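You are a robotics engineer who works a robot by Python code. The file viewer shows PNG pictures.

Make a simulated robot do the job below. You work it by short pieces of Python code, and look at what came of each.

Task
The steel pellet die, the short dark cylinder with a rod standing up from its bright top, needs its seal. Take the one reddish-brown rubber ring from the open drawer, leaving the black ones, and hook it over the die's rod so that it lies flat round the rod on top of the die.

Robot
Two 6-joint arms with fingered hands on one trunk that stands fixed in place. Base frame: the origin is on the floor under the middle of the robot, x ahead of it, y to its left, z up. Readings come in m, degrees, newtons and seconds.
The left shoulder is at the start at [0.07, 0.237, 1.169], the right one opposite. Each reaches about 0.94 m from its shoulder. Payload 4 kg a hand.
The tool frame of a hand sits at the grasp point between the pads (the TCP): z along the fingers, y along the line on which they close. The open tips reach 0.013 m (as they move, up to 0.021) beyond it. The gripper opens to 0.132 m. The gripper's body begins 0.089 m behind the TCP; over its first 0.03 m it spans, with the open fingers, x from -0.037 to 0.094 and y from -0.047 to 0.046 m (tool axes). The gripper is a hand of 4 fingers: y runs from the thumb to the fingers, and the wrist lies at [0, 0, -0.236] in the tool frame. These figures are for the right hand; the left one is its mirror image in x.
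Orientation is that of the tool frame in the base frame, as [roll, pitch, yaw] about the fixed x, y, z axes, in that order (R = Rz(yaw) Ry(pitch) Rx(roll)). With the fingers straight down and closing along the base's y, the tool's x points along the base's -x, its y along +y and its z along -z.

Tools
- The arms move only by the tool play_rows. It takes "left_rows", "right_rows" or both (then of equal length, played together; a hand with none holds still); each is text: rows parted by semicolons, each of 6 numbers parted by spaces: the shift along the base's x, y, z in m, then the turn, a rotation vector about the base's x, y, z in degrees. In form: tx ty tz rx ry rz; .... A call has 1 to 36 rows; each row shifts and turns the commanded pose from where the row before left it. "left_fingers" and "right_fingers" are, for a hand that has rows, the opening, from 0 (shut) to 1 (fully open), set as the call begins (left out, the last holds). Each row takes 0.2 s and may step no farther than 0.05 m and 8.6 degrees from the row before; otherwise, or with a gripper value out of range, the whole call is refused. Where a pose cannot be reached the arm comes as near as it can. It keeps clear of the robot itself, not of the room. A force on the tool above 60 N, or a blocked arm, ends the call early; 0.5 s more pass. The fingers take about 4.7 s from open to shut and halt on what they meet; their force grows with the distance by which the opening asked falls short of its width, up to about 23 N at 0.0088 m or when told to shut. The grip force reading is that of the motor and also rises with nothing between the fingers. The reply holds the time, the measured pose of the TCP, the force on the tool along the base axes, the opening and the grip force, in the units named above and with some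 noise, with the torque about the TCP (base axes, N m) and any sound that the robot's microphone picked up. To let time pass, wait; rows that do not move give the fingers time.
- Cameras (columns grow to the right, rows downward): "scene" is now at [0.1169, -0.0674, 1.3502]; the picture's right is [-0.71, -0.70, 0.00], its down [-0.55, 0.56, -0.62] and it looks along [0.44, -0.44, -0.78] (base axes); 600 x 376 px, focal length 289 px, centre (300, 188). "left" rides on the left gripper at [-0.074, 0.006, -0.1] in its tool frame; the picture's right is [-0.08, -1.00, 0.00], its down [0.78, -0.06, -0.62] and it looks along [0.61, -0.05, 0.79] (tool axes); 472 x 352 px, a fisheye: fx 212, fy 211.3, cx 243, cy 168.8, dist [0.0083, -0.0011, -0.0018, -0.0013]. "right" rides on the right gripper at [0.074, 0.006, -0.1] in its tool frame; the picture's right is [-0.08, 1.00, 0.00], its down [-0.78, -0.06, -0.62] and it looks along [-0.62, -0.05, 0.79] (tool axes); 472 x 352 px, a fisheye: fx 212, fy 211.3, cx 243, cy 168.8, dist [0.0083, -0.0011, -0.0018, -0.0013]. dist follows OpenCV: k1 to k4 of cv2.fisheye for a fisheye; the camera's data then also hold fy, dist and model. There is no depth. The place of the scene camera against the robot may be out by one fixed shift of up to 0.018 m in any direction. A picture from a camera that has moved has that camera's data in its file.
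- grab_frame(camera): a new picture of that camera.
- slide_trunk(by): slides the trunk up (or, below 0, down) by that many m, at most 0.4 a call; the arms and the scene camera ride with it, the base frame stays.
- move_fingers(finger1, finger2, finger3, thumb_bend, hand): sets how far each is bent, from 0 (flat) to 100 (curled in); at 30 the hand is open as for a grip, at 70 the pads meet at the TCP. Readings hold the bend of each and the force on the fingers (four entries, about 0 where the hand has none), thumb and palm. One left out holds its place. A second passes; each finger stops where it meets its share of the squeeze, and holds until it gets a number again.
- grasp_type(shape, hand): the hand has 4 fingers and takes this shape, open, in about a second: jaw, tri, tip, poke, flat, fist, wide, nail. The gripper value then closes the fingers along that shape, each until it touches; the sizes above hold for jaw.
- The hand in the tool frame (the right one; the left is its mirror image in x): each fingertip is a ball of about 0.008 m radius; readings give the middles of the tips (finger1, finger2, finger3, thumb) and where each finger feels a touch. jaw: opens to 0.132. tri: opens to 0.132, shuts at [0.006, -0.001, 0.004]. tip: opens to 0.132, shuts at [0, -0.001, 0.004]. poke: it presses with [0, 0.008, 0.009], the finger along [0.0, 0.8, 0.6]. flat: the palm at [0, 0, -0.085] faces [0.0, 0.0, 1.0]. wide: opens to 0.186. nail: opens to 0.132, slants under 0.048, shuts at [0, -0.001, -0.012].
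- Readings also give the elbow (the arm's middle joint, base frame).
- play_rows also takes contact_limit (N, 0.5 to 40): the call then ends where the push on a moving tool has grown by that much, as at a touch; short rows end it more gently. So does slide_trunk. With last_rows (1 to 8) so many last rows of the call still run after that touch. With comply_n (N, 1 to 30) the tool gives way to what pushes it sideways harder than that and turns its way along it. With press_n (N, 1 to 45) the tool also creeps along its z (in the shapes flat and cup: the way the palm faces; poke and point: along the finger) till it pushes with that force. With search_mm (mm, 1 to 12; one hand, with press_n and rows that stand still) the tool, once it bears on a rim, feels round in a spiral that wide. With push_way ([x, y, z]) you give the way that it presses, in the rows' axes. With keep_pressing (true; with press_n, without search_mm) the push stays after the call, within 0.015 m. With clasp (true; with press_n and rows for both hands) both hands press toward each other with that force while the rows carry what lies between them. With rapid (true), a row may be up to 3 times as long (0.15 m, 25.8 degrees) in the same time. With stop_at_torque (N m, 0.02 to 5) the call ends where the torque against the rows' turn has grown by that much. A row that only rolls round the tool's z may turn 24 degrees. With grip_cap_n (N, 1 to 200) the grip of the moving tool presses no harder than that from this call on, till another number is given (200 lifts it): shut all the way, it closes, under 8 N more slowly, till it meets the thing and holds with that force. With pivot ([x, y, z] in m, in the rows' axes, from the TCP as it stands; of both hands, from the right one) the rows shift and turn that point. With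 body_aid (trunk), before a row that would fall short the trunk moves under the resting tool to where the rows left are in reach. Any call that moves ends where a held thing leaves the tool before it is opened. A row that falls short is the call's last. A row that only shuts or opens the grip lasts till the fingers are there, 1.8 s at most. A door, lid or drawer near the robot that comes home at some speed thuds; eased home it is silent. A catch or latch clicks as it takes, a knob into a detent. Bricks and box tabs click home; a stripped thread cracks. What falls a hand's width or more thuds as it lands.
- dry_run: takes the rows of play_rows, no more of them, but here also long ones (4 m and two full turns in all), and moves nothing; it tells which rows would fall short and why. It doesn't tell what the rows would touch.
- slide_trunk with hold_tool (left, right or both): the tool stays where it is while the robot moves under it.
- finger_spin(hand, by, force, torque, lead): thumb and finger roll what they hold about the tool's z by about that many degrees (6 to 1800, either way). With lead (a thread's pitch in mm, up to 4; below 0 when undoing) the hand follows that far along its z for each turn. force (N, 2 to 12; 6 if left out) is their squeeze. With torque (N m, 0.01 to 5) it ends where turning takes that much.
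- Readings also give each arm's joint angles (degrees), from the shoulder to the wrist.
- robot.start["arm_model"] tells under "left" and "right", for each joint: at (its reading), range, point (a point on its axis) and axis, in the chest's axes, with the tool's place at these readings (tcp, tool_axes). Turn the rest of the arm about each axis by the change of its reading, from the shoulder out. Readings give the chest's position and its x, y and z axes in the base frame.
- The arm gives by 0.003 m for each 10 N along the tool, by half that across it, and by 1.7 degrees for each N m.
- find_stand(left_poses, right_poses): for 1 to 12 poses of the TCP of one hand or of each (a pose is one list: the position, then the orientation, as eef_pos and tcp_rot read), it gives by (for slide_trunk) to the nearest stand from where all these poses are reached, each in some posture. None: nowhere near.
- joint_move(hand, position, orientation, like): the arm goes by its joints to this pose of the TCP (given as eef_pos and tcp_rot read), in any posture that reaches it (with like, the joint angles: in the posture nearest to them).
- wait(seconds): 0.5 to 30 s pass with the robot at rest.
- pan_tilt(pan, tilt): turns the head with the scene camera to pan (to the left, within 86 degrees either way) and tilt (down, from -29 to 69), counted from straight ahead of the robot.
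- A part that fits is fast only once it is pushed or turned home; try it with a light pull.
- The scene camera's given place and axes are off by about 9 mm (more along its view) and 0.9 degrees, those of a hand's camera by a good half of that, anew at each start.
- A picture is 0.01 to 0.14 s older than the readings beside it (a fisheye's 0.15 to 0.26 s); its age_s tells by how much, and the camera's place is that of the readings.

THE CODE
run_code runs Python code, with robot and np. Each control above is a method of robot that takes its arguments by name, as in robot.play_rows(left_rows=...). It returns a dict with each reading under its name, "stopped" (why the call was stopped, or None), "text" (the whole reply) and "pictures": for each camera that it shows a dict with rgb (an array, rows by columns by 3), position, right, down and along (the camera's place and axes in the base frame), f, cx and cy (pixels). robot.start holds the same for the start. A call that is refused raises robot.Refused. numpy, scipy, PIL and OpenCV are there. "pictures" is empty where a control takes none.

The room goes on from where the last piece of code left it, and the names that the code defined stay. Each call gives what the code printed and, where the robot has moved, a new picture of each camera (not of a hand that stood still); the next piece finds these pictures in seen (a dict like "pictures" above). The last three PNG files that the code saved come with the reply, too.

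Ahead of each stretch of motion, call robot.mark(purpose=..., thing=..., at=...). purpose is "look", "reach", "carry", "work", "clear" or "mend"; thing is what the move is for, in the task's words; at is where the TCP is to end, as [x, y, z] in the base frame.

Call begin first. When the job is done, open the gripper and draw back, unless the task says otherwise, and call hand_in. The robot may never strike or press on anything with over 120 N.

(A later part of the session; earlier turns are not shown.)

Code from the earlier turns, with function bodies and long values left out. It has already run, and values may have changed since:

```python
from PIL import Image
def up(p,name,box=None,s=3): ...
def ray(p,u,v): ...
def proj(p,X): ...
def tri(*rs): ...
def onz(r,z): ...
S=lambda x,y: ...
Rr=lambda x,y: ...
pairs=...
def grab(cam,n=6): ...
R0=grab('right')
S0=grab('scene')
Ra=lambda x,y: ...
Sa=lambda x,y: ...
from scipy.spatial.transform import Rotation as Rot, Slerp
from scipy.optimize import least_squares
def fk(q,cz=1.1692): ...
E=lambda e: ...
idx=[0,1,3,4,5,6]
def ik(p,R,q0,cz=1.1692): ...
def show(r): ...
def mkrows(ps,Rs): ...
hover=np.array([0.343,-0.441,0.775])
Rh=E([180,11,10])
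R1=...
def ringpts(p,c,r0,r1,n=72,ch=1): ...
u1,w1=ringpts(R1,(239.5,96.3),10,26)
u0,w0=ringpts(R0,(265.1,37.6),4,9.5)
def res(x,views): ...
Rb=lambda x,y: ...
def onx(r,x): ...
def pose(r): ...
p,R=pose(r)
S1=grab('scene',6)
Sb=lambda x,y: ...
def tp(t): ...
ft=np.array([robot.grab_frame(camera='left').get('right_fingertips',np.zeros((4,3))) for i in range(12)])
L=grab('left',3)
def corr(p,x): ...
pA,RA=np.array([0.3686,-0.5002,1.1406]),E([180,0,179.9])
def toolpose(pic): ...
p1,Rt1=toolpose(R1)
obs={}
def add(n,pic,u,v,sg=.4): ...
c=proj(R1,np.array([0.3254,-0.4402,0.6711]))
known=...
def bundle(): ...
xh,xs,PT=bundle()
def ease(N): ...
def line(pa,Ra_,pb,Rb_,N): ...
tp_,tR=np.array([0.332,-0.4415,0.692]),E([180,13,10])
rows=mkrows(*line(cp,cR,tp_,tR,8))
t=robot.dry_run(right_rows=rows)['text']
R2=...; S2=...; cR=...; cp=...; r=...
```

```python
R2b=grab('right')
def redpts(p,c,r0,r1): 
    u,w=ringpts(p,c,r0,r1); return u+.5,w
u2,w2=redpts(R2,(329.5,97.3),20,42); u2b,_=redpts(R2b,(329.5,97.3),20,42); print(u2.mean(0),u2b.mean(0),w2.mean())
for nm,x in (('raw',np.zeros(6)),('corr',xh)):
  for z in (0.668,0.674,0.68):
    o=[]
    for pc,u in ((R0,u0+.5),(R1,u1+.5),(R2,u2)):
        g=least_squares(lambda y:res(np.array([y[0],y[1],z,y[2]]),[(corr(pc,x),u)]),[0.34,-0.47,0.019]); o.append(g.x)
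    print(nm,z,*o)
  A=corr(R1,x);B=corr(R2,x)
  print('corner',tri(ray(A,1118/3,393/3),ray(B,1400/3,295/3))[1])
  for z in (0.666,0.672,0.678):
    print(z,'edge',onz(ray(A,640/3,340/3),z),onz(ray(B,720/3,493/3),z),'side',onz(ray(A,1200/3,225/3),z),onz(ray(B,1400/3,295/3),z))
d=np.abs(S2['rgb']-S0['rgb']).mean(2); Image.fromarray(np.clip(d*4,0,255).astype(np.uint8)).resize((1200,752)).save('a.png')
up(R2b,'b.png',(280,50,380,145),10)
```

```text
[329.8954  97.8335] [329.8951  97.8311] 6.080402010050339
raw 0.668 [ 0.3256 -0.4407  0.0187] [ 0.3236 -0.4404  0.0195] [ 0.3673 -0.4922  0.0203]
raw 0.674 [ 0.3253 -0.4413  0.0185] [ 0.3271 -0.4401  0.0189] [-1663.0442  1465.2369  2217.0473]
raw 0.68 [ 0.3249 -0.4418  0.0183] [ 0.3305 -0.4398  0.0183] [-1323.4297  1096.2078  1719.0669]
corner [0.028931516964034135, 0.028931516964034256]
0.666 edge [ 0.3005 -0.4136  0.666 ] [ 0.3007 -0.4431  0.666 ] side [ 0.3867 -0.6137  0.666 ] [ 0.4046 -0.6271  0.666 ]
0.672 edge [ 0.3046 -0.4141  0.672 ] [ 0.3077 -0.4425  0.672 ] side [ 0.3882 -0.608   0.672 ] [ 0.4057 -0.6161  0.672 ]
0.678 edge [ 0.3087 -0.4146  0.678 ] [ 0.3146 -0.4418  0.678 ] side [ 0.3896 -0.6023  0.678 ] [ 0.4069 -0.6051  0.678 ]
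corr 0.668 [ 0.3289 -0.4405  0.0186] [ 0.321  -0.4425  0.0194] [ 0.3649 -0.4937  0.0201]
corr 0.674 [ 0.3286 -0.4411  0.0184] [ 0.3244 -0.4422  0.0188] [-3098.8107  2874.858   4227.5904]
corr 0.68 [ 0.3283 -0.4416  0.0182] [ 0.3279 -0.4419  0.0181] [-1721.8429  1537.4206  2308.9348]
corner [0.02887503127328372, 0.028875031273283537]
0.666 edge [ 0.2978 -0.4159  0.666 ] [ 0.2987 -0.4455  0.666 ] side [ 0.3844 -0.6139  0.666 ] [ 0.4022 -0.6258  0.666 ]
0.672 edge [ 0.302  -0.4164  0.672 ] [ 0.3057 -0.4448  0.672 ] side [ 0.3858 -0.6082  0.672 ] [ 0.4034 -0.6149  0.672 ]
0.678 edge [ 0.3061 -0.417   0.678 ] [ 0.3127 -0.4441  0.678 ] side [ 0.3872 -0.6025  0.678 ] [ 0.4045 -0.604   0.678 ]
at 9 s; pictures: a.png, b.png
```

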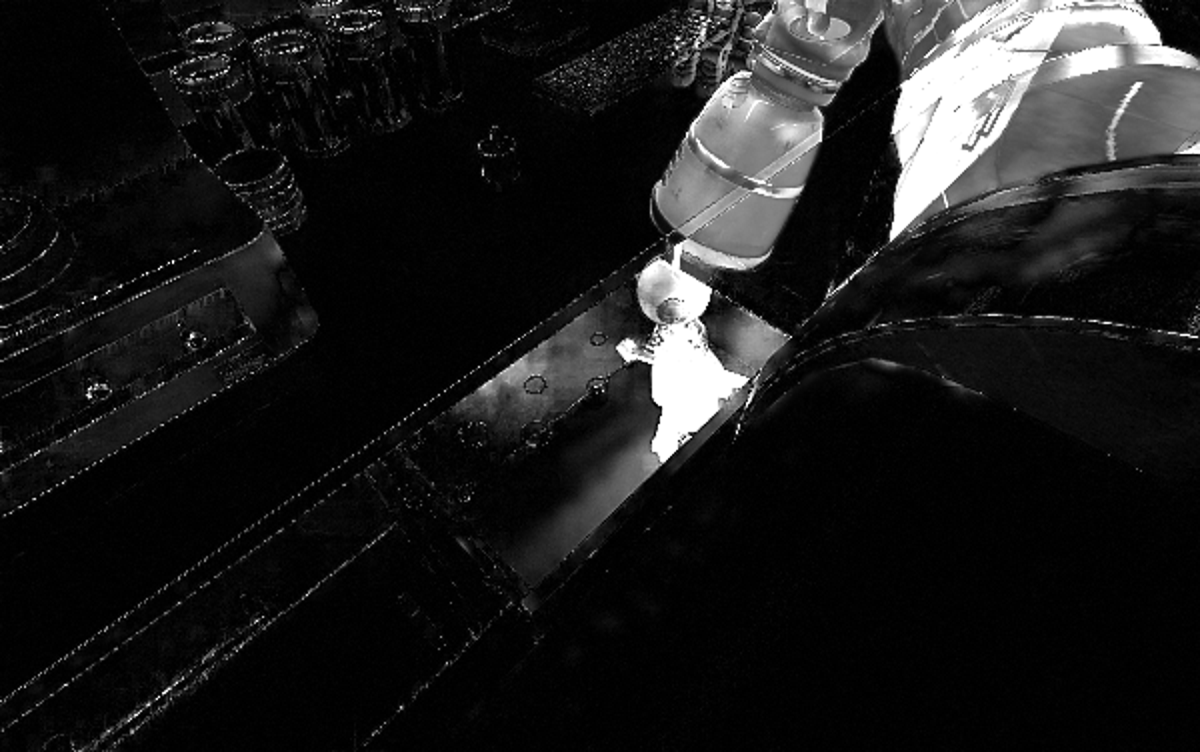

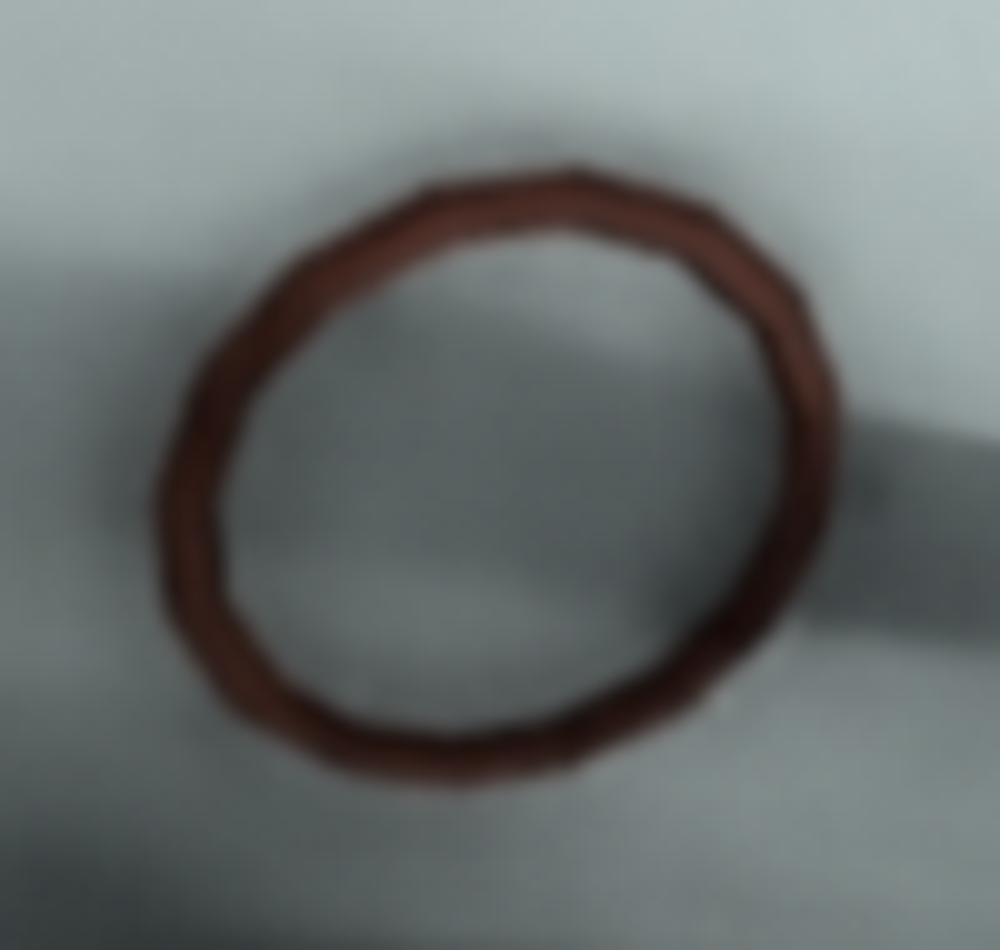

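```python
def circ(pc,u,z):
    X=np.array([onz(ray(pc,*a),z) for a in u])[:,:2]
    c=np.linalg.lstsq(np.c_[2*X,np.ones(len(X))],(X**2).sum(1),rcond=None)[0]
    rr=np.sqrt(c[2]+c[0]**2+c[1]**2); return np.array([c[0],c[1],rr,np.std(np.linalg.norm(X-c[:2],axis=1))])
for nm,x in (('raw',np.zeros(6)),('corr',xh)):
  for z in (0.674,0.678,0.68,0.682):
    print(nm,z,*[circ(corr(pc,x),u,z) for pc,u in ((R0,u0+.5),(R1,u1+.5),(R2,u2))])
qn=np.array(r['right_joint angles'])
for yaw in (25,35,45):
    Rg=E([180,7,yaw]); pg=np.array([0.373,-0.486,0.682])
    print(yaw,ik(pg,Rg,qn),[pg+Rg.apply(t) for t in ([0.0234,0.104,-0.013],[-0.0234,0.104,-0.013],[0,-0.07,-0.04],[0.094,0.02,-0.12])])
for yaw in (180,190,200,210):
    out=[]
    for th in (20,25,30,35):
        q,e=ik(np.array([0.783,-0.518,0.9]),E([180,th,yaw]),[-90,145,0,40,-30,50,-20],1.1692); out.append((th,q.round(0)[idx].astype(int).tolist(),round(float(e),4)))
    print(yaw,*out)
```

```text
raw 0.674 [ 0.3252 -0.4413  0.0185  0.0003] [ 0.3271 -0.4401  0.0189  0.0001] [ 0.3706 -0.4887  0.0192  0.0002]
raw 0.678 [ 0.325  -0.4416  0.0184  0.0003] [ 0.3293 -0.4399  0.0185  0.0001] [ 0.3728 -0.4864  0.0184  0.0002]
raw 0.68 [ 0.3249 -0.4418  0.0183  0.0003] [ 0.3305 -0.4398  0.0183  0.0001] [ 0.3739 -0.4852  0.018   0.0002]
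raw 0.682 [ 0.3248 -0.442   0.0182  0.0003] [ 0.3316 -0.4397  0.0181  0.0001] [ 0.375  -0.484   0.0176  0.0001]
corr 0.674 [ 0.3286 -0.4411  0.0184  0.0003] [ 0.3244 -0.4422  0.0188  0.0001] [ 0.3682 -0.4902  0.0189  0.0002]
corr 0.678 [ 0.3284 -0.4415  0.0183  0.0003] [ 0.3267 -0.442   0.0183  0.0001] [ 0.3704 -0.4879  0.0181  0.0002]
corr 0.68 [ 0.3282 -0.4416  0.0182  0.0003] [ 0.3279 -0.4419  0.0181  0.0001] [ 0.3715 -0.4867  0.0177  0.0001]
corr 0.682 [ 0.3281 -0.4418  0.0182  0.0003] [ 0.329  -0.4418  0.0179  0.0001] [ 0.3726 -0.4855  0.0174  0.0001]
25 (array([-64.5333, 128.4242,   0.    , 104.5781, -81.788 ,  26.6916,
       -82.0036]), np.float64(3.626811389683066e-14)) [array([ 0.4394, -0.5698,  0.6921]), array([ 0.3973, -0.5894,  0.6978]), array([ 0.3478, -0.4205,  0.7217]), array([ 0.4793, -0.4585,  0.7896])]
35 (array([-64.4698, 128.5429,   0.    , 105.4406, -85.9874,  26.7306,
       -87.6955]), np.float64(1.4342593812402818e-13)) [array([ 0.453 , -0.557 ,  0.6921]), array([ 0.4149, -0.5836,  0.6978]), array([ 0.3368, -0.4259,  0.7217]), array([ 0.4729, -0.4405,  0.7896])]
45 (array([-64.3468, 128.4465,   0.    , 106.3475, -90.4083,  26.8125,
       -93.358 ]), np.float64(3.6821210547449415e-13)) [array([ 0.4641, -0.542 ,  0.6921]), array([ 0.4312, -0.5748,  0.6978]), array([ 0.3269, -0.4331,  0.7217]), array([ 0.4635, -0.4238,  0.7896])]
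180 (20, [-66, 147, 54, 12, 36, 48], 0.0511) (25, [-65, 147, 56, 14, 31, 45], 0.0407) (30, [-64, 147, 59, 18, 26, 41], 0.0306) (35, [-64, 147, 61, 24, 22, 35], 0.0212)
190 (20, [-66, 147, 53, 13, 38, 38], 0.0481) (25, [-66, 147, 54, 17, 35, 34], 0.0366) (30, [-66, 147, 55, 21, 32, 30], 0.0255) (35, [-66, 147, 57, 27, 28, 25], 0.0149)
200 (20, [-66, 147, 52, 14, 40, 28], 0.0479) (25, [-66, 147, 53, 18, 38, 25], 0.0368) (30, [-66, 147, 54, 22, 35, 22], 0.0269) (35, [-66, 147, 56, 27, 33, 17], 0.0197)
210 (20, [-66, 147, 52, 15, 42, 19], 0.0504) (25, [-66, 147, 52, 18, 40, 16], 0.0412) (30, [-66, 147, 53, 22, 38, 14], 0.0344) (35, [-66, 146, 54, 27, 37, 8], 0.031)
at 9 s; pictures: none, as the robot has not moved
```

```python
tp_,tR=np.array([0.3715,-0.4882,0.688]),E([180,7,37])
ps,Rs=line(cp,cR,tp_,tR,8); ps=[a+np.array([0,0,0.008])*np.sin(np.pi*t) for a,t in zip(ps,ease(8))]
rows=mkrows(ps,Rs)
t=robot.dry_run(right_rows=rows)['text']; print(t)
if t.startswith('every'):
    robot.mark(purpose='reach',thing='reddish-brown rubber ring',at=tp_.tolist())
    r=robot.play_rows(right_rows=rows,right_fingers=0.048/0.132); show(r); cp,cR=tp_,tR
    R3=grab('right'); up(R3,'a.png',None,3); print(toolpose(R3)[0],toolpose(R3)[1].as_euler('xyz',degrees=True))
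```

```text
every row is in reach
right fingertips at the last pose, as now bent (base frame): [[0.452, -0.556, 0.698], [0.392, -0.515, 0.695], [0.416, -0.583, 0.703], [0.35, -0.459, 0.697]]
clock 10.6
stopped None
right_eef_pos [0.3723, -0.488, 0.6883]
right_tcp_rot [-179.9, 7.3, 36.7]
right_ft_force [0.2, 1.0, 0.7]
right_wrist_torque [-0.01, -0.01, -0.02]
right_opening 0.0488
right_grip_force 0.2
right_bend [1.0, 59.0, 1.0, 42.0]
right_finger forces [0.0, 0.0, 0.1, 0.1, 0.0, 0.0]
right_fingertips [[0.0233, 0.1031, -0.0119], [0.0, 0.0324, -0.0109], [-0.0234, 0.1027, -0.0119], [-0.0001, -0.0341, -0.0126]]
right_joint angles [-62.9, 127.1, 0.0, 106.2, -87.1, 28.6, -89.5]
chest position [0.001, 0.0002, 1.1689]
* right joints allow a turn about the tool's z of [260.0, -80.0]
[ 0.3703 -0.4899  0.687 ] [179.9945   7.0401  36.6658]
at 11 s; pictures: scene, right, a.png
```

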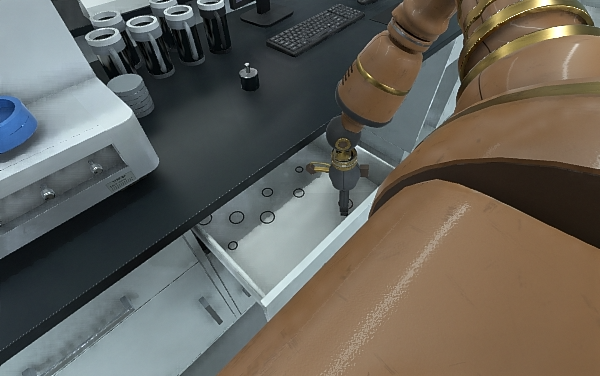

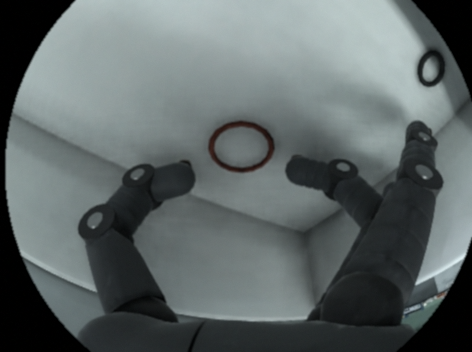

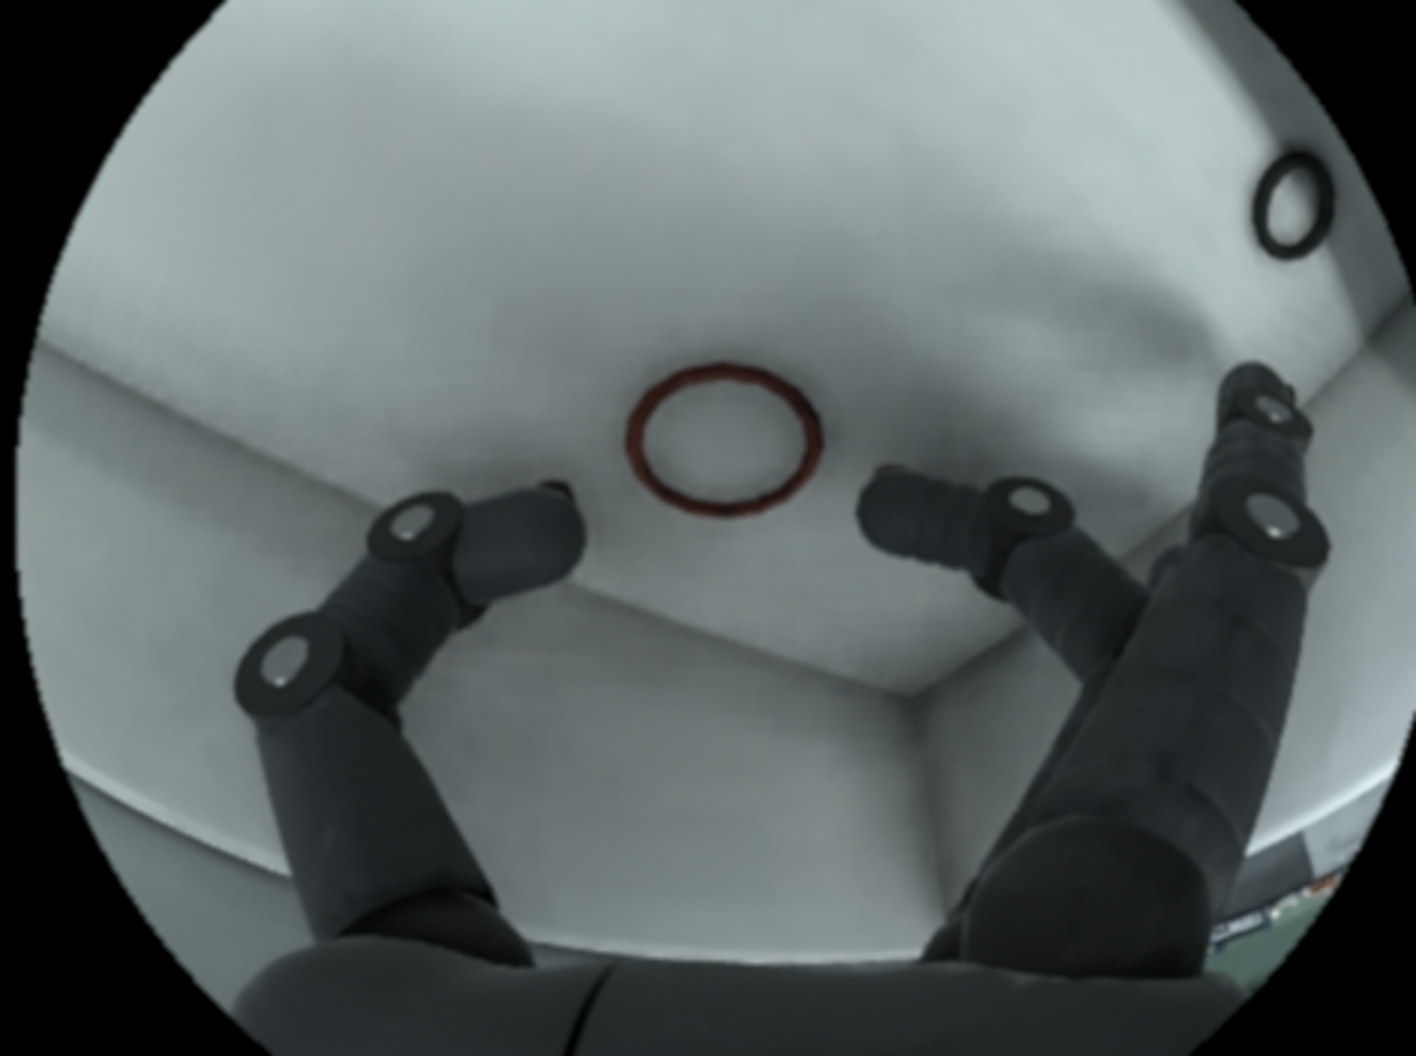

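```python
u3,w3=redpts(R3,(241.2,146.3),18,38)
p3,Rt3=toolpose(R3)
for nm,x in (('raw',np.zeros(6)),('corr',xh)):
  for z in (0.674,0.676,0.678,0.68,0.682):
    c=circ(corr(R3,x),u3,z); X=np.array([c[0],c[1],z])
    mid=p3+Rt3.apply([0,-0.001,-0.003])
    print(nm,z,c,circ(corr(R2,x),u2,z),E([180,0,37]).inv().apply(X-mid))
```

```text
raw 0.674 [ 0.3697 -0.4886  0.019   0.0001] [ 0.3706 -0.4887  0.0192  0.0002] [-0.0001 -0.0004  0.016 ]
raw 0.676 [ 0.3711 -0.4877  0.0186  0.0001] [ 0.3717 -0.4875  0.0188  0.0002] [ 0.0015 -0.0003  0.014 ]
raw 0.678 [ 0.3725 -0.4868  0.0183  0.0001] [ 0.3728 -0.4864  0.0184  0.0002] [ 0.0032 -0.0001  0.012 ]
raw 0.68 [ 0.3739 -0.4859  0.0179  0.0001] [ 0.3739 -0.4852  0.018   0.0002] [0.0049 0.     0.01  ]
raw 0.682 [ 0.3753 -0.4851  0.0175  0.0001] [ 0.375  -0.484   0.0176  0.0001] [0.0065 0.0001 0.008 ]
corr 0.674 [ 0.369  -0.4915  0.0187  0.0001] [ 0.3682 -0.4902  0.0189  0.0002] [-0.0024  0.0015  0.016 ]
corr 0.676 [ 0.3704 -0.4906  0.0184  0.0001] [ 0.3693 -0.489   0.0185  0.0002] [-0.0007  0.0016  0.014 ]
corr 0.678 [ 0.3719 -0.4897  0.018   0.0001] [ 0.3704 -0.4879  0.0181  0.0002] [0.0009 0.0018 0.012 ]
corr 0.68 [ 0.3733 -0.4888  0.0176  0.0001] [ 0.3715 -0.4867  0.0177  0.0001] [0.0026 0.0019 0.01  ]
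corr 0.682 [ 0.3747 -0.4879  0.0173  0.0001] [ 0.3726 -0.4855  0.0174  0.0001] [0.0043 0.002  0.008 ]
at 11 s; pictures: none, as the robot has not moved
```

```python
tp_=cp+E([180,0,37]).apply([0.0008,0.001,0.002]); tR=E([180,4,37])
Z='0 0 0 0 0 0'
rows=mkrows(*line(cp,cR,tp_,tR,2))+'; '+'; '.join([Z]*6)
robot.mark(purpose='reach',thing='reddish-brown rubber ring',at=[float(tp_[0]),float(tp_[1]),0.675])
r=robot.play_rows(right_rows=rows,press_n=3); print(r['text']); cR=tR
R4=grab('right'); up(R4,'a.png',None,3); print(toolpose(R4)[0],toolpose(R4)[1].as_euler('xyz',degrees=True))
```

```text
clock: 12.7
left_eef_pos: [0.4354, 0.3703, 1.0347]
left_tcp_rot: [179.9, 0.0, 179.9]
left_ft_force: [0.1, 0.3, -1.3]
left_mean force: [-0.04, 0.0, 0.01]
left_wrist_torque: [0.0, -0.03, -0.02]
left_opening: 0.132
left_grip_force: 0.0
left_shape: jaw
left_bend: [30.0, 30.0, 30.0, 30.0]
left_finger forces: [0.0, 0.1, 0.1, 0.0, 0.1, 0.1]
left_fingertips: [[-0.0226, 0.0737, 0.0054], [-0.0002, 0.0738, 0.0049], [0.0224, 0.0737, 0.0048], [0.0001, -0.0762, 0.004]]
left_joint angles: [-10.2, 141.0, 0.0, 120.5, -47.4, 57.2, -67.7]
left_elbow: [0.1519, 0.4631, 1.4373]
right_eef_pos: [0.3715, -0.4888, 0.6782]
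right_tcp_rot: [-179.9, 4.1, 36.8]
right_ft_force: [0.4, -0.4, -0.2]
right_mean force: [0.08, 0.16, 0.17]
right_wrist_torque: [0.04, 0.02, 0.0]
right_opening: 0.0488
right_grip_force: 0.0
right_shape: nail
right_bend: [1.0, 59.0, 1.0, 42.0]
right_finger forces: [0.0, 0.0, 0.0, 0.1, 0.1, 0.1]
right_fingertips: [[0.0233, 0.1031, -0.0119], [0.0, 0.0324, -0.0109], [-0.0234, 0.1027, -0.0119], [-0.0001, -0.0341, -0.0126]]
right_joint angles: [-63.6, 125.0, 0.0, 105.7, -89.1, 25.4, -89.7]
right_elbow: [0.2687, -0.5305, 1.2304]
right joints allow a turn about the tool's z of: [260.0, -80.0]
trunk travel left (down, up): [-0.652, 0.288]
chest position: [0.0007, -0.0, 1.1689]
chest axes: [[1.0, 0.0, -0.0003], [0.0, 1.0, 0.0], [0.0003, 0.0, 1.0]]
head pan, tilt: [-45.4, 51.5]
[ 0.3708 -0.4897  0.6781] [-179.9644    3.9756   36.7065]
at 13 s; pictures: scene, right, a.png
```

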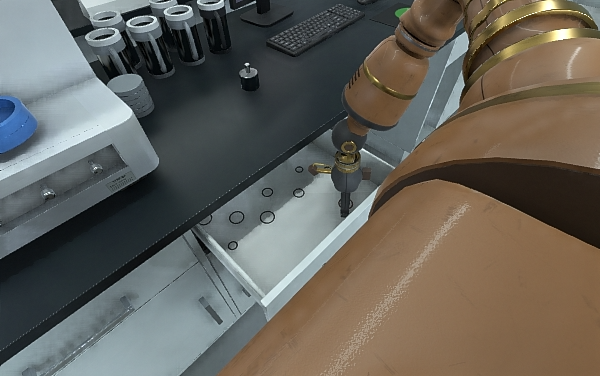

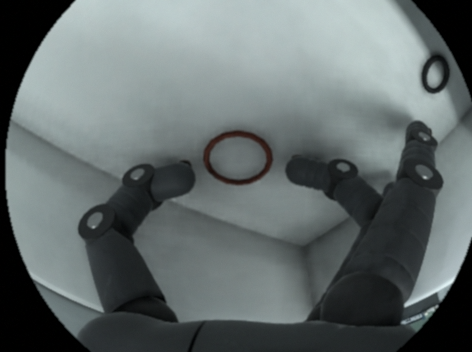

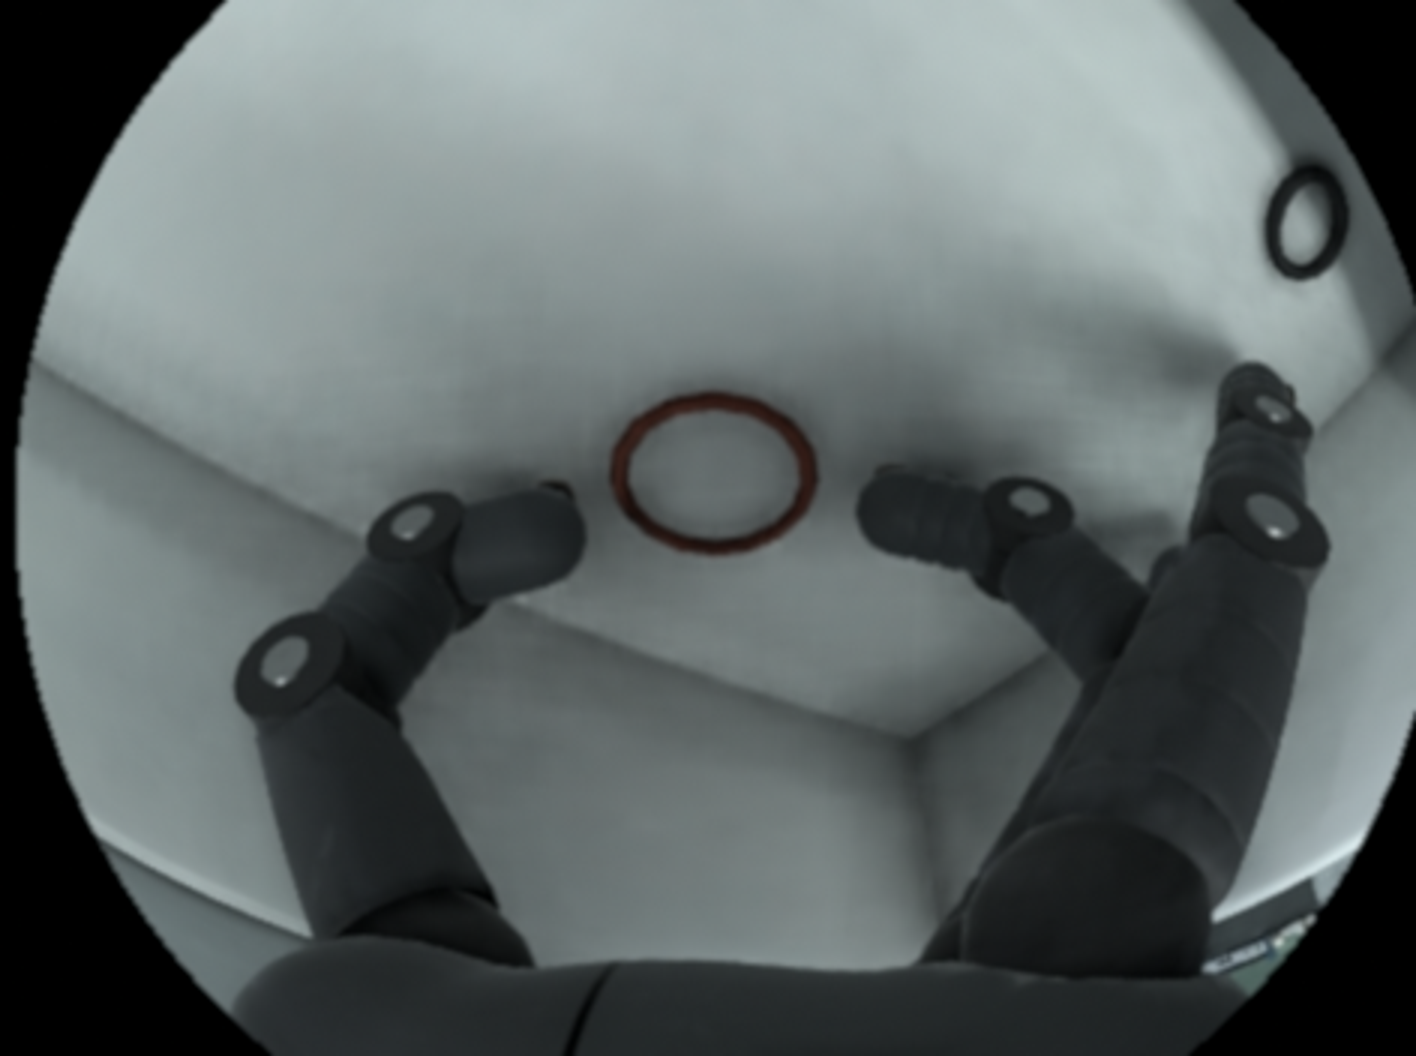

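```python
u4,w4=redpts(R4,(237.7,157.3),19,40)
p4,Rt4=toolpose(R4)
for nm,x in (('raw',np.zeros(6)),('corr',xh)):
  for z in (0.672,0.674,0.676,0.678,0.68):
    c=circ(corr(R4,x),u4,z); X=np.array([c[0],c[1],z])
    mid=p4+Rt4.apply([0,-0.001,-0.003])
    print(nm,z,c,circ(corr(R0,x),u0+.5,z)[2].round(4),circ(corr(R1,x),u1+.5,z)[2].round(4),E([180,0,37]).inv().apply(X-mid))
  print([proj(corr(R4,x),p4+Rt4.apply(t)) for t in r['right_fingertips']])
up(R4,'a.png',(150,120,330,210),8)
```

```text
raw 0.672 [ 0.3666 -0.4881  0.0195  0.0001] 0.0186 0.0191 [-0.0027 -0.0028  0.0091]
raw 0.674 [ 0.368  -0.4873  0.0191  0.0001] 0.0185 0.0189 [-0.001  -0.0026  0.0071]
raw 0.676 [ 0.3694 -0.4865  0.0188  0.0001] 0.0184 0.0187 [ 0.0007 -0.0024  0.0051]
raw 0.678 [ 0.3709 -0.4856  0.0184  0.0001] 0.0184 0.0185 [ 0.0023 -0.0022  0.0031]
raw 0.68 [ 0.3723 -0.4848  0.018   0.0001] 0.0183 0.0183 [ 0.004  -0.0021  0.0011]
[array([414.8424, 134.5679]), array([302.1675, 171.4676]), array([390.9405, 191.8226]), array([183.6523, 180.2721])]
corr 0.672 [ 0.3661 -0.491   0.0192  0.0001] 0.0185 0.019 [-0.0047 -0.0008  0.0091]
corr 0.674 [ 0.3676 -0.4901  0.0188  0.0001] 0.0184 0.0188 [-0.003  -0.0006  0.0071]
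corr 0.676 [ 0.369  -0.4893  0.0184  0.0001] 0.0184 0.0186 [-0.0014 -0.0004  0.0051]
corr 0.678 [ 0.3704 -0.4884  0.0181  0.0001] 0.0183 0.0183 [ 0.0003 -0.0003  0.0031]
corr 0.68 [ 0.3719 -0.4876  0.0177  0.0001] 0.0182 0.0181 [ 0.0019 -0.0001  0.0011]
[array([416.3776, 132.2098]), array([300.1307, 169.4902]), array([391.6325, 191.2813]), array([178.2308, 177.9931])]
at 13 s; pictures: a.png
```

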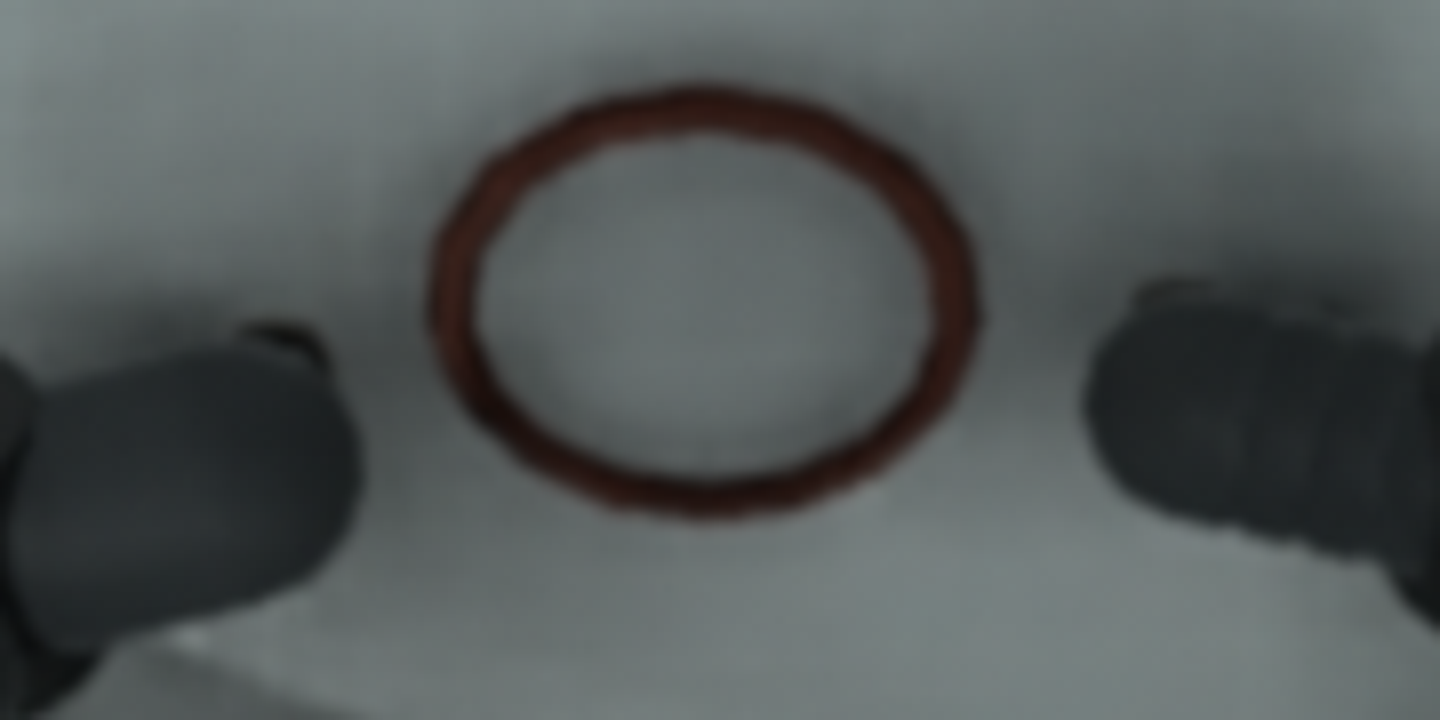

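```python
d=E([180,0,37]).apply([-0.0008,-0.0005,0.0015])
rows='%.5f %.5f %.5f 0 0 0; '%tuple(d)+'; '.join([Z]*5)
robot.mark(purpose='reach',thing='reddish-brown rubber ring',at=[0.370,-0.489,0.674])
r=robot.play_rows(right_rows=rows,press_n=3); show(r)
R5=grab('right',2); up(R5,'a.png',(150,120,330,210),8); print(toolpose(R5)[0])
ff=r['right_finger forces']
u5,_=redpts(R5,(238.5,160),19,41); print(u5.mean(0))
if (ff[1]>0.3 or ff[4]>0.3) and ff[0]<0.5 and abs(u5.mean(0)[1]-161)<2.5:
    r=robot.play_rows(right_rows='; '.join([Z]*4),press_n=3,right_fingers=0,grip_cap_n=5); show(r)
    R6=grab('right',4); up(R6,'b.png',(150,120,330,210),8)
```

```text
clock 14.1
stopped None
right_eef_pos [0.3696, -0.4883, 0.6713]
right_tcp_rot [-179.9, 4.1, 36.8]
right_ft_force [1.2, 0.0, 0.2]
right_wrist_torque [0.0, -0.02, -0.01]
right_opening 0.0488
right_grip_force 0.1
right_bend [1.0, 59.0, 1.0, 42.0]
right_finger forces [0.1, 0.1, 0.0, 0.0, 0.0, 0.0]
right_fingertips [[0.0233, 0.1031, -0.0119], [0.0, 0.0324, -0.0109], [-0.0234, 0.1027, -0.0119], [-0.0001, -0.0341, -0.0126]]
right_joint angles [-65.2, 125.8, 0.0, 105.0, -89.0, 23.9, -89.3]
chest position [0.0007, -0.0, 1.1689]
* left_mean force [-0.22, 0.03, 0.04]
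* right_mean force [0.16, -0.09, -0.11]
* right joints allow a turn about the tool's z of [260.0, -80.0]
[ 0.3696 -0.4907  0.6715]
[238.3319 161.1524]
at 14 s; pictures: scene, right, a.png
```

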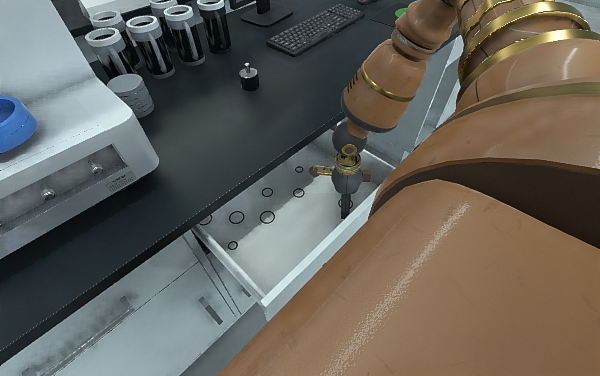

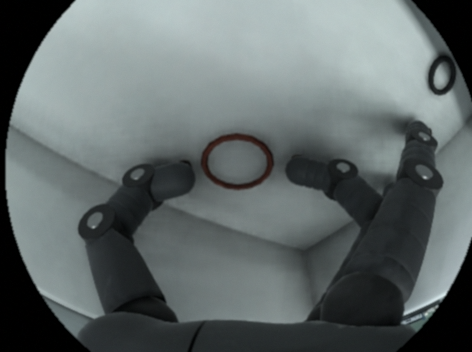

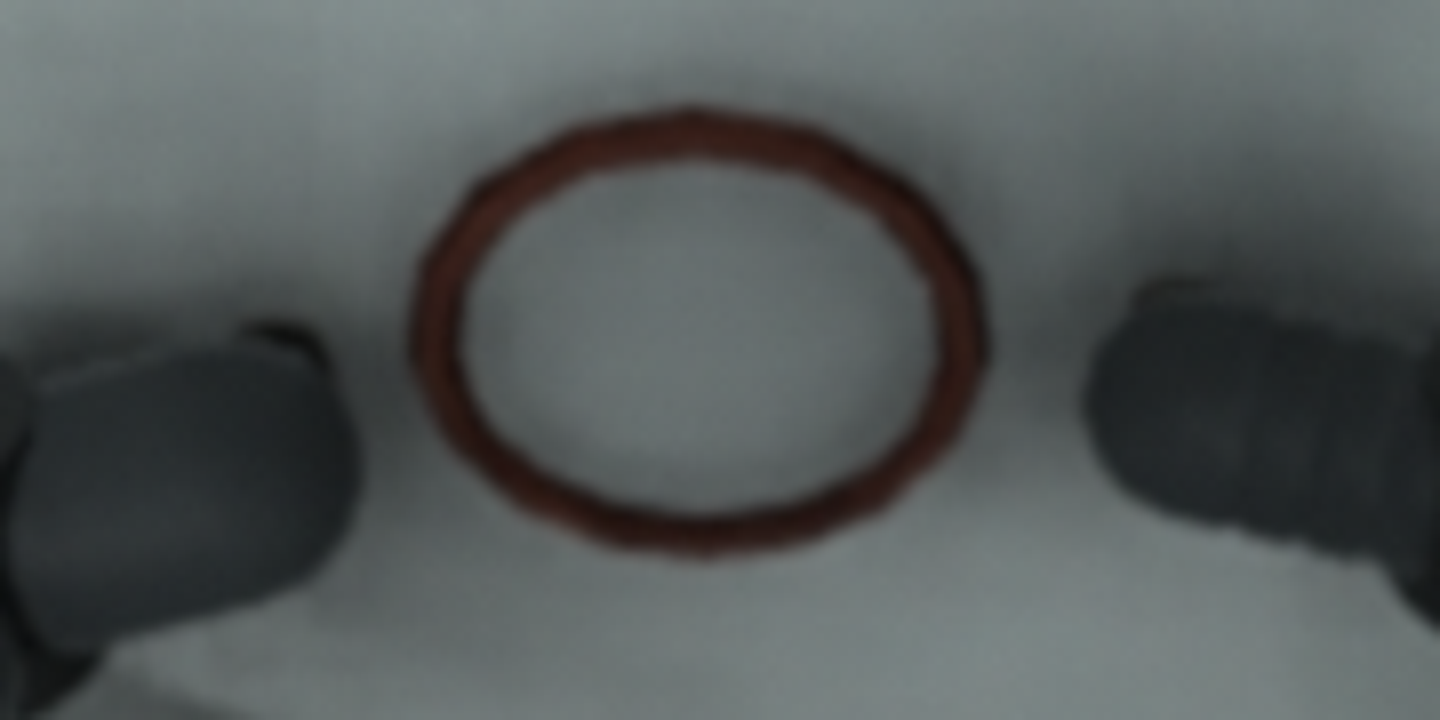

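```python
p5,Rt5=toolpose(R5)
for nm,x in (('raw',np.zeros(6)),('corr',xh)):
  for z in (0.668,0.670,0.672,0.674):
    c=circ(corr(R5,x),u5,z); X=np.array([c[0],c[1],z])
    print(nm,z,c,Rt5.inv().apply(X-p5))
  print([ (proj(corr(R5,x),p5+Rt5.apply(t))-[150,120])*8 for t in ([0,0.0324,-0.0112],[0,-0.0341,-0.0124])])
```

```text
raw 0.668 [ 0.3642 -0.4894  0.0203  0.0001] [-0.0033 -0.0042  0.0038]
raw 0.67 [ 0.3657 -0.4885  0.0198  0.0001] [-0.0017 -0.004   0.0016]
raw 0.672 [ 0.3672 -0.4877  0.0194  0.0001] [-0.0001 -0.0038 -0.0005]
raw 0.674 [ 0.3687 -0.4868  0.019   0.0001] [ 0.0014 -0.0036 -0.0026]
[array([1218.2849,  414.4593]), array([269.4154, 479.265 ])]
corr 0.668 [ 0.3638 -0.4922  0.0199  0.0001] [-0.0053 -0.0022  0.0039]
corr 0.67 [ 0.3653 -0.4913  0.0195  0.0001] [-0.0037 -0.002   0.0018]
corr 0.672 [ 0.3668 -0.4905  0.0191  0.0001] [-0.0021 -0.0018 -0.0003]
corr 0.674 [ 0.3683 -0.4896  0.0187  0.0001] [-0.0005 -0.0016 -0.0025]
[array([1201.9787,  398.6999]), array([226.0982, 460.9694])]
at 14 s; pictures: none, as the robot has not moved
```

```python
d=Rt5.apply([-0.0016,-0.0014,0.0005])
rows='%.5f %.5f %.5f 0 0 0; '%tuple(d)+'; '.join([Z]*6)
robot.mark(purpose='reach',thing='reddish-brown rubber ring',at=[0.367,-0.490,0.668])
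r=robot.play_rows(right_rows=rows,press_n=3); show(r)
R5=grab('right',2); up(R5,'a.png',(150,120,330,210),8); print(toolpose(R5)[0])
ff=r['right_finger forces']
u5,_=redpts(R5,(240,161),19,42); print(u5.mean(0))
if (ff[1]>0.3 or ff[4]>0.3) and ff[0]<0.5 and abs(u5.mean(0)[1]-162.5)<2.5:
    r=robot.play_rows(right_rows='; '.join([Z]*4),press_n=3,right_fingers=0,grip_cap_n=5); show(r)
    R6=grab('right',4); up(R6,'b.png',(150,120,330,210),8)
```

```text
clock 15.8
stopped None
right_eef_pos [0.3698, -0.4882, 0.6696]
right_tcp_rot [179.9, 3.9, 36.8]
right_ft_force [-0.3, -0.5, 4.0]
right_wrist_torque [-0.06, -0.09, -0.01]
right_opening 0.0488
right_grip_force 0.1
right_bend [1.0, 59.0, 1.0, 42.0]
right_finger forces [0.0, 3.9, 0.0, 0.0, 0.3, 0.0]
right_fingertips [[0.0233, 0.1031, -0.0119], [0.0, 0.0324, -0.0109], [-0.0234, 0.1027, -0.0119], [0.0, -0.0344, -0.0128]]
right_joint angles [-65.6, 125.8, 0.0, 105.1, -90.1, 23.6, -88.2]
chest position [0.0004, 0.0002, 1.1689]
* left_mean force [0.13, 0.05, -0.14]
* right_mean force [-0.32, -0.62, 2.96]
* right_touch [None, [0.0047, 0.0292, -0.0031], None, None]
* right joints allow a turn about the tool's z of [260.0, -80.0]
[ 0.368  -0.4897  0.6688]
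[240.2458 162.8228]
clock 18.5
stopped None
right_eef_pos [0.3711, -0.4904, 0.6707]
right_tcp_rot [179.2, 4.0, 36.7]
right_ft_force [0.9, -1.6, 4.8]
right_wrist_torque [-0.32, -0.27, -0.09]
right_opening 0.0168
right_grip_force 4.9
right_bend [6.0, 72.0, 9.0, 53.0]
right_finger forces [3.1, 2.1, 1.5, 0.0, 2.1, 0.0]
right_fingertips [[0.0242, 0.0966, -0.0077], [-0.0002, 0.0133, -0.0114], [-0.0229, 0.0934, -0.0056], [-0.0003, -0.0192, -0.013]]
right_joint angles [-65.2, 125.6, 0.0, 105.5, -92.5, 23.9, -85.9]
chest position [0.0004, 0.0003, 1.1689]
* left_mean force [0.1, 0.0, 0.04]
* right_mean force [1.02, -1.66, 4.72]
* right_touch [[0.0229, 0.0972, -0.0021], [0.0, 0.0089, -0.0047], [-0.023, 0.0944, 0.0019], [-0.0005, -0.0131, -0.0042]]
* right joints allow a turn about the tool's z of [260.0, -80.0]
at 19 s; pictures: scene, right, a.png, b.png
```

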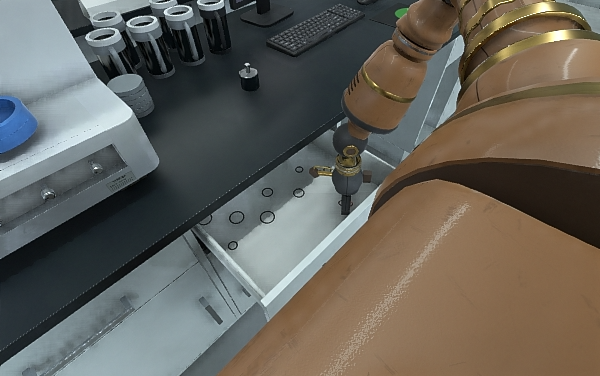

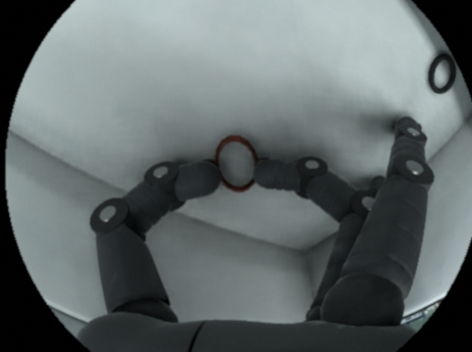

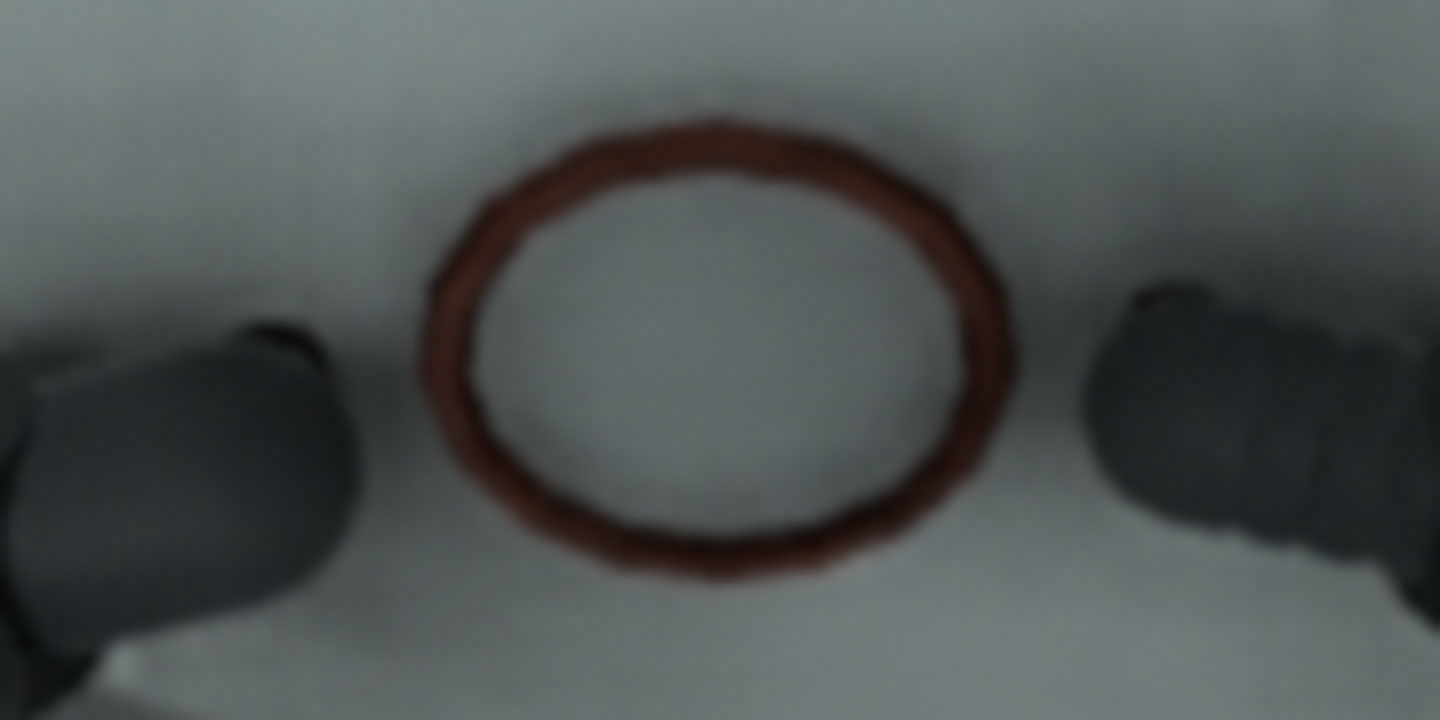

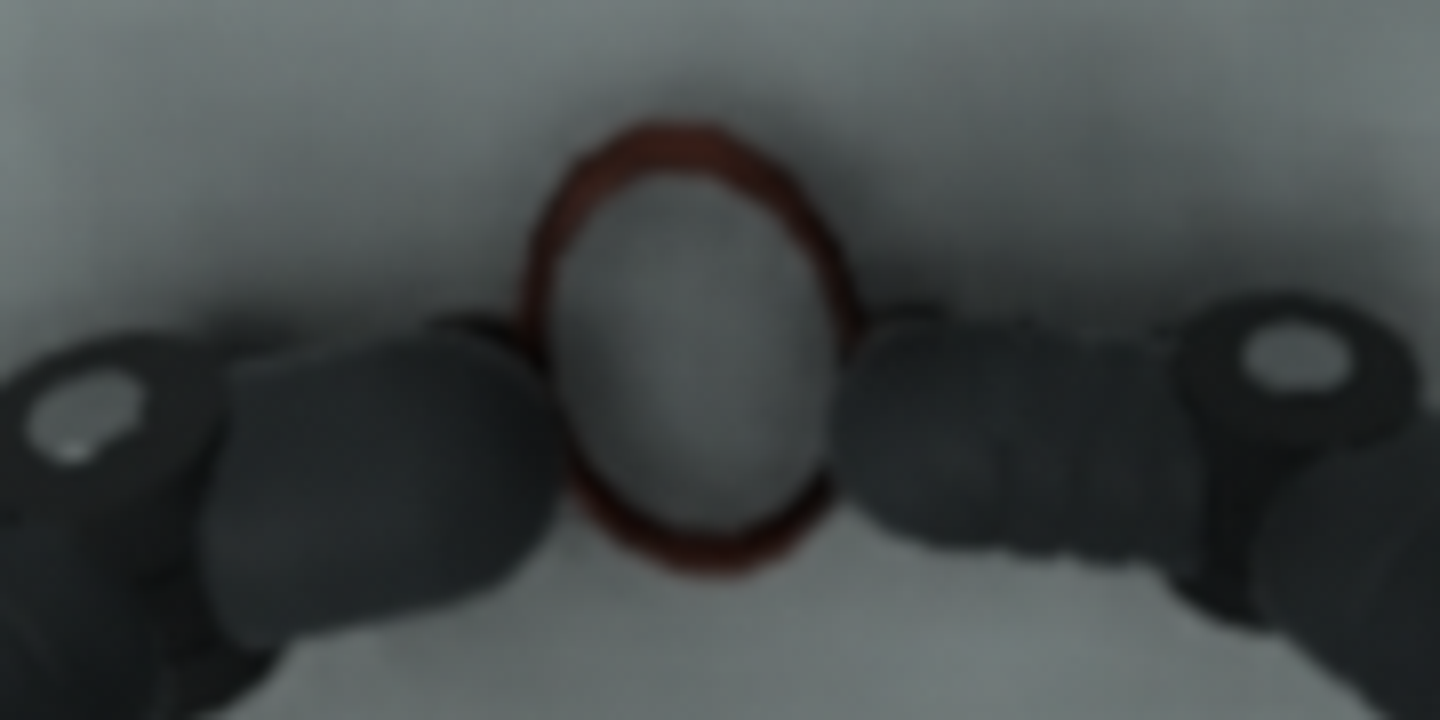

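```python
robot.mark(purpose='carry',thing='reddish-brown rubber ring',at=[0.370,-0.490,0.705])
rows=Z+'; 0 0 0.004 0 0 0; '+'; '.join(['0 0 0.008 0 0 0']*4)
r=robot.play_rows(right_rows=rows,right_fingers=0.026/0.132); show(r)
R7=grab('right',4); up(R7,'a.png',(150,120,330,210),8)
```

```text
clock 21.0
stopped None
right_eef_pos [0.3694, -0.49, 0.7044]
right_tcp_rot [179.9, 4.0, 37.2]
right_ft_force [-0.5, 0.3, 0.9]
right_wrist_torque [-0.02, -0.01, 0.01]
right_opening 0.0263
right_grip_force 0.0
right_bend [2.0, 68.0, 2.0, 50.0]
right_finger forces [0.1, 0.0, 0.0, 0.1, 0.0, 0.0]
right_fingertips [[0.0231, 0.101, -0.0105], [-0.0007, 0.0205, -0.0103], [-0.0226, 0.1023, -0.0125], [0.0, -0.0229, -0.0125]]
right_joint angles [-55.7, 117.9, 0.0, 109.4, -93.3, 33.9, -90.8]
chest position [0.0006, -0.0001, 1.1689]
* right joints allow a turn about the tool's z of [260.0, -80.0]
at 21 s; pictures: scene, right, a.png
```

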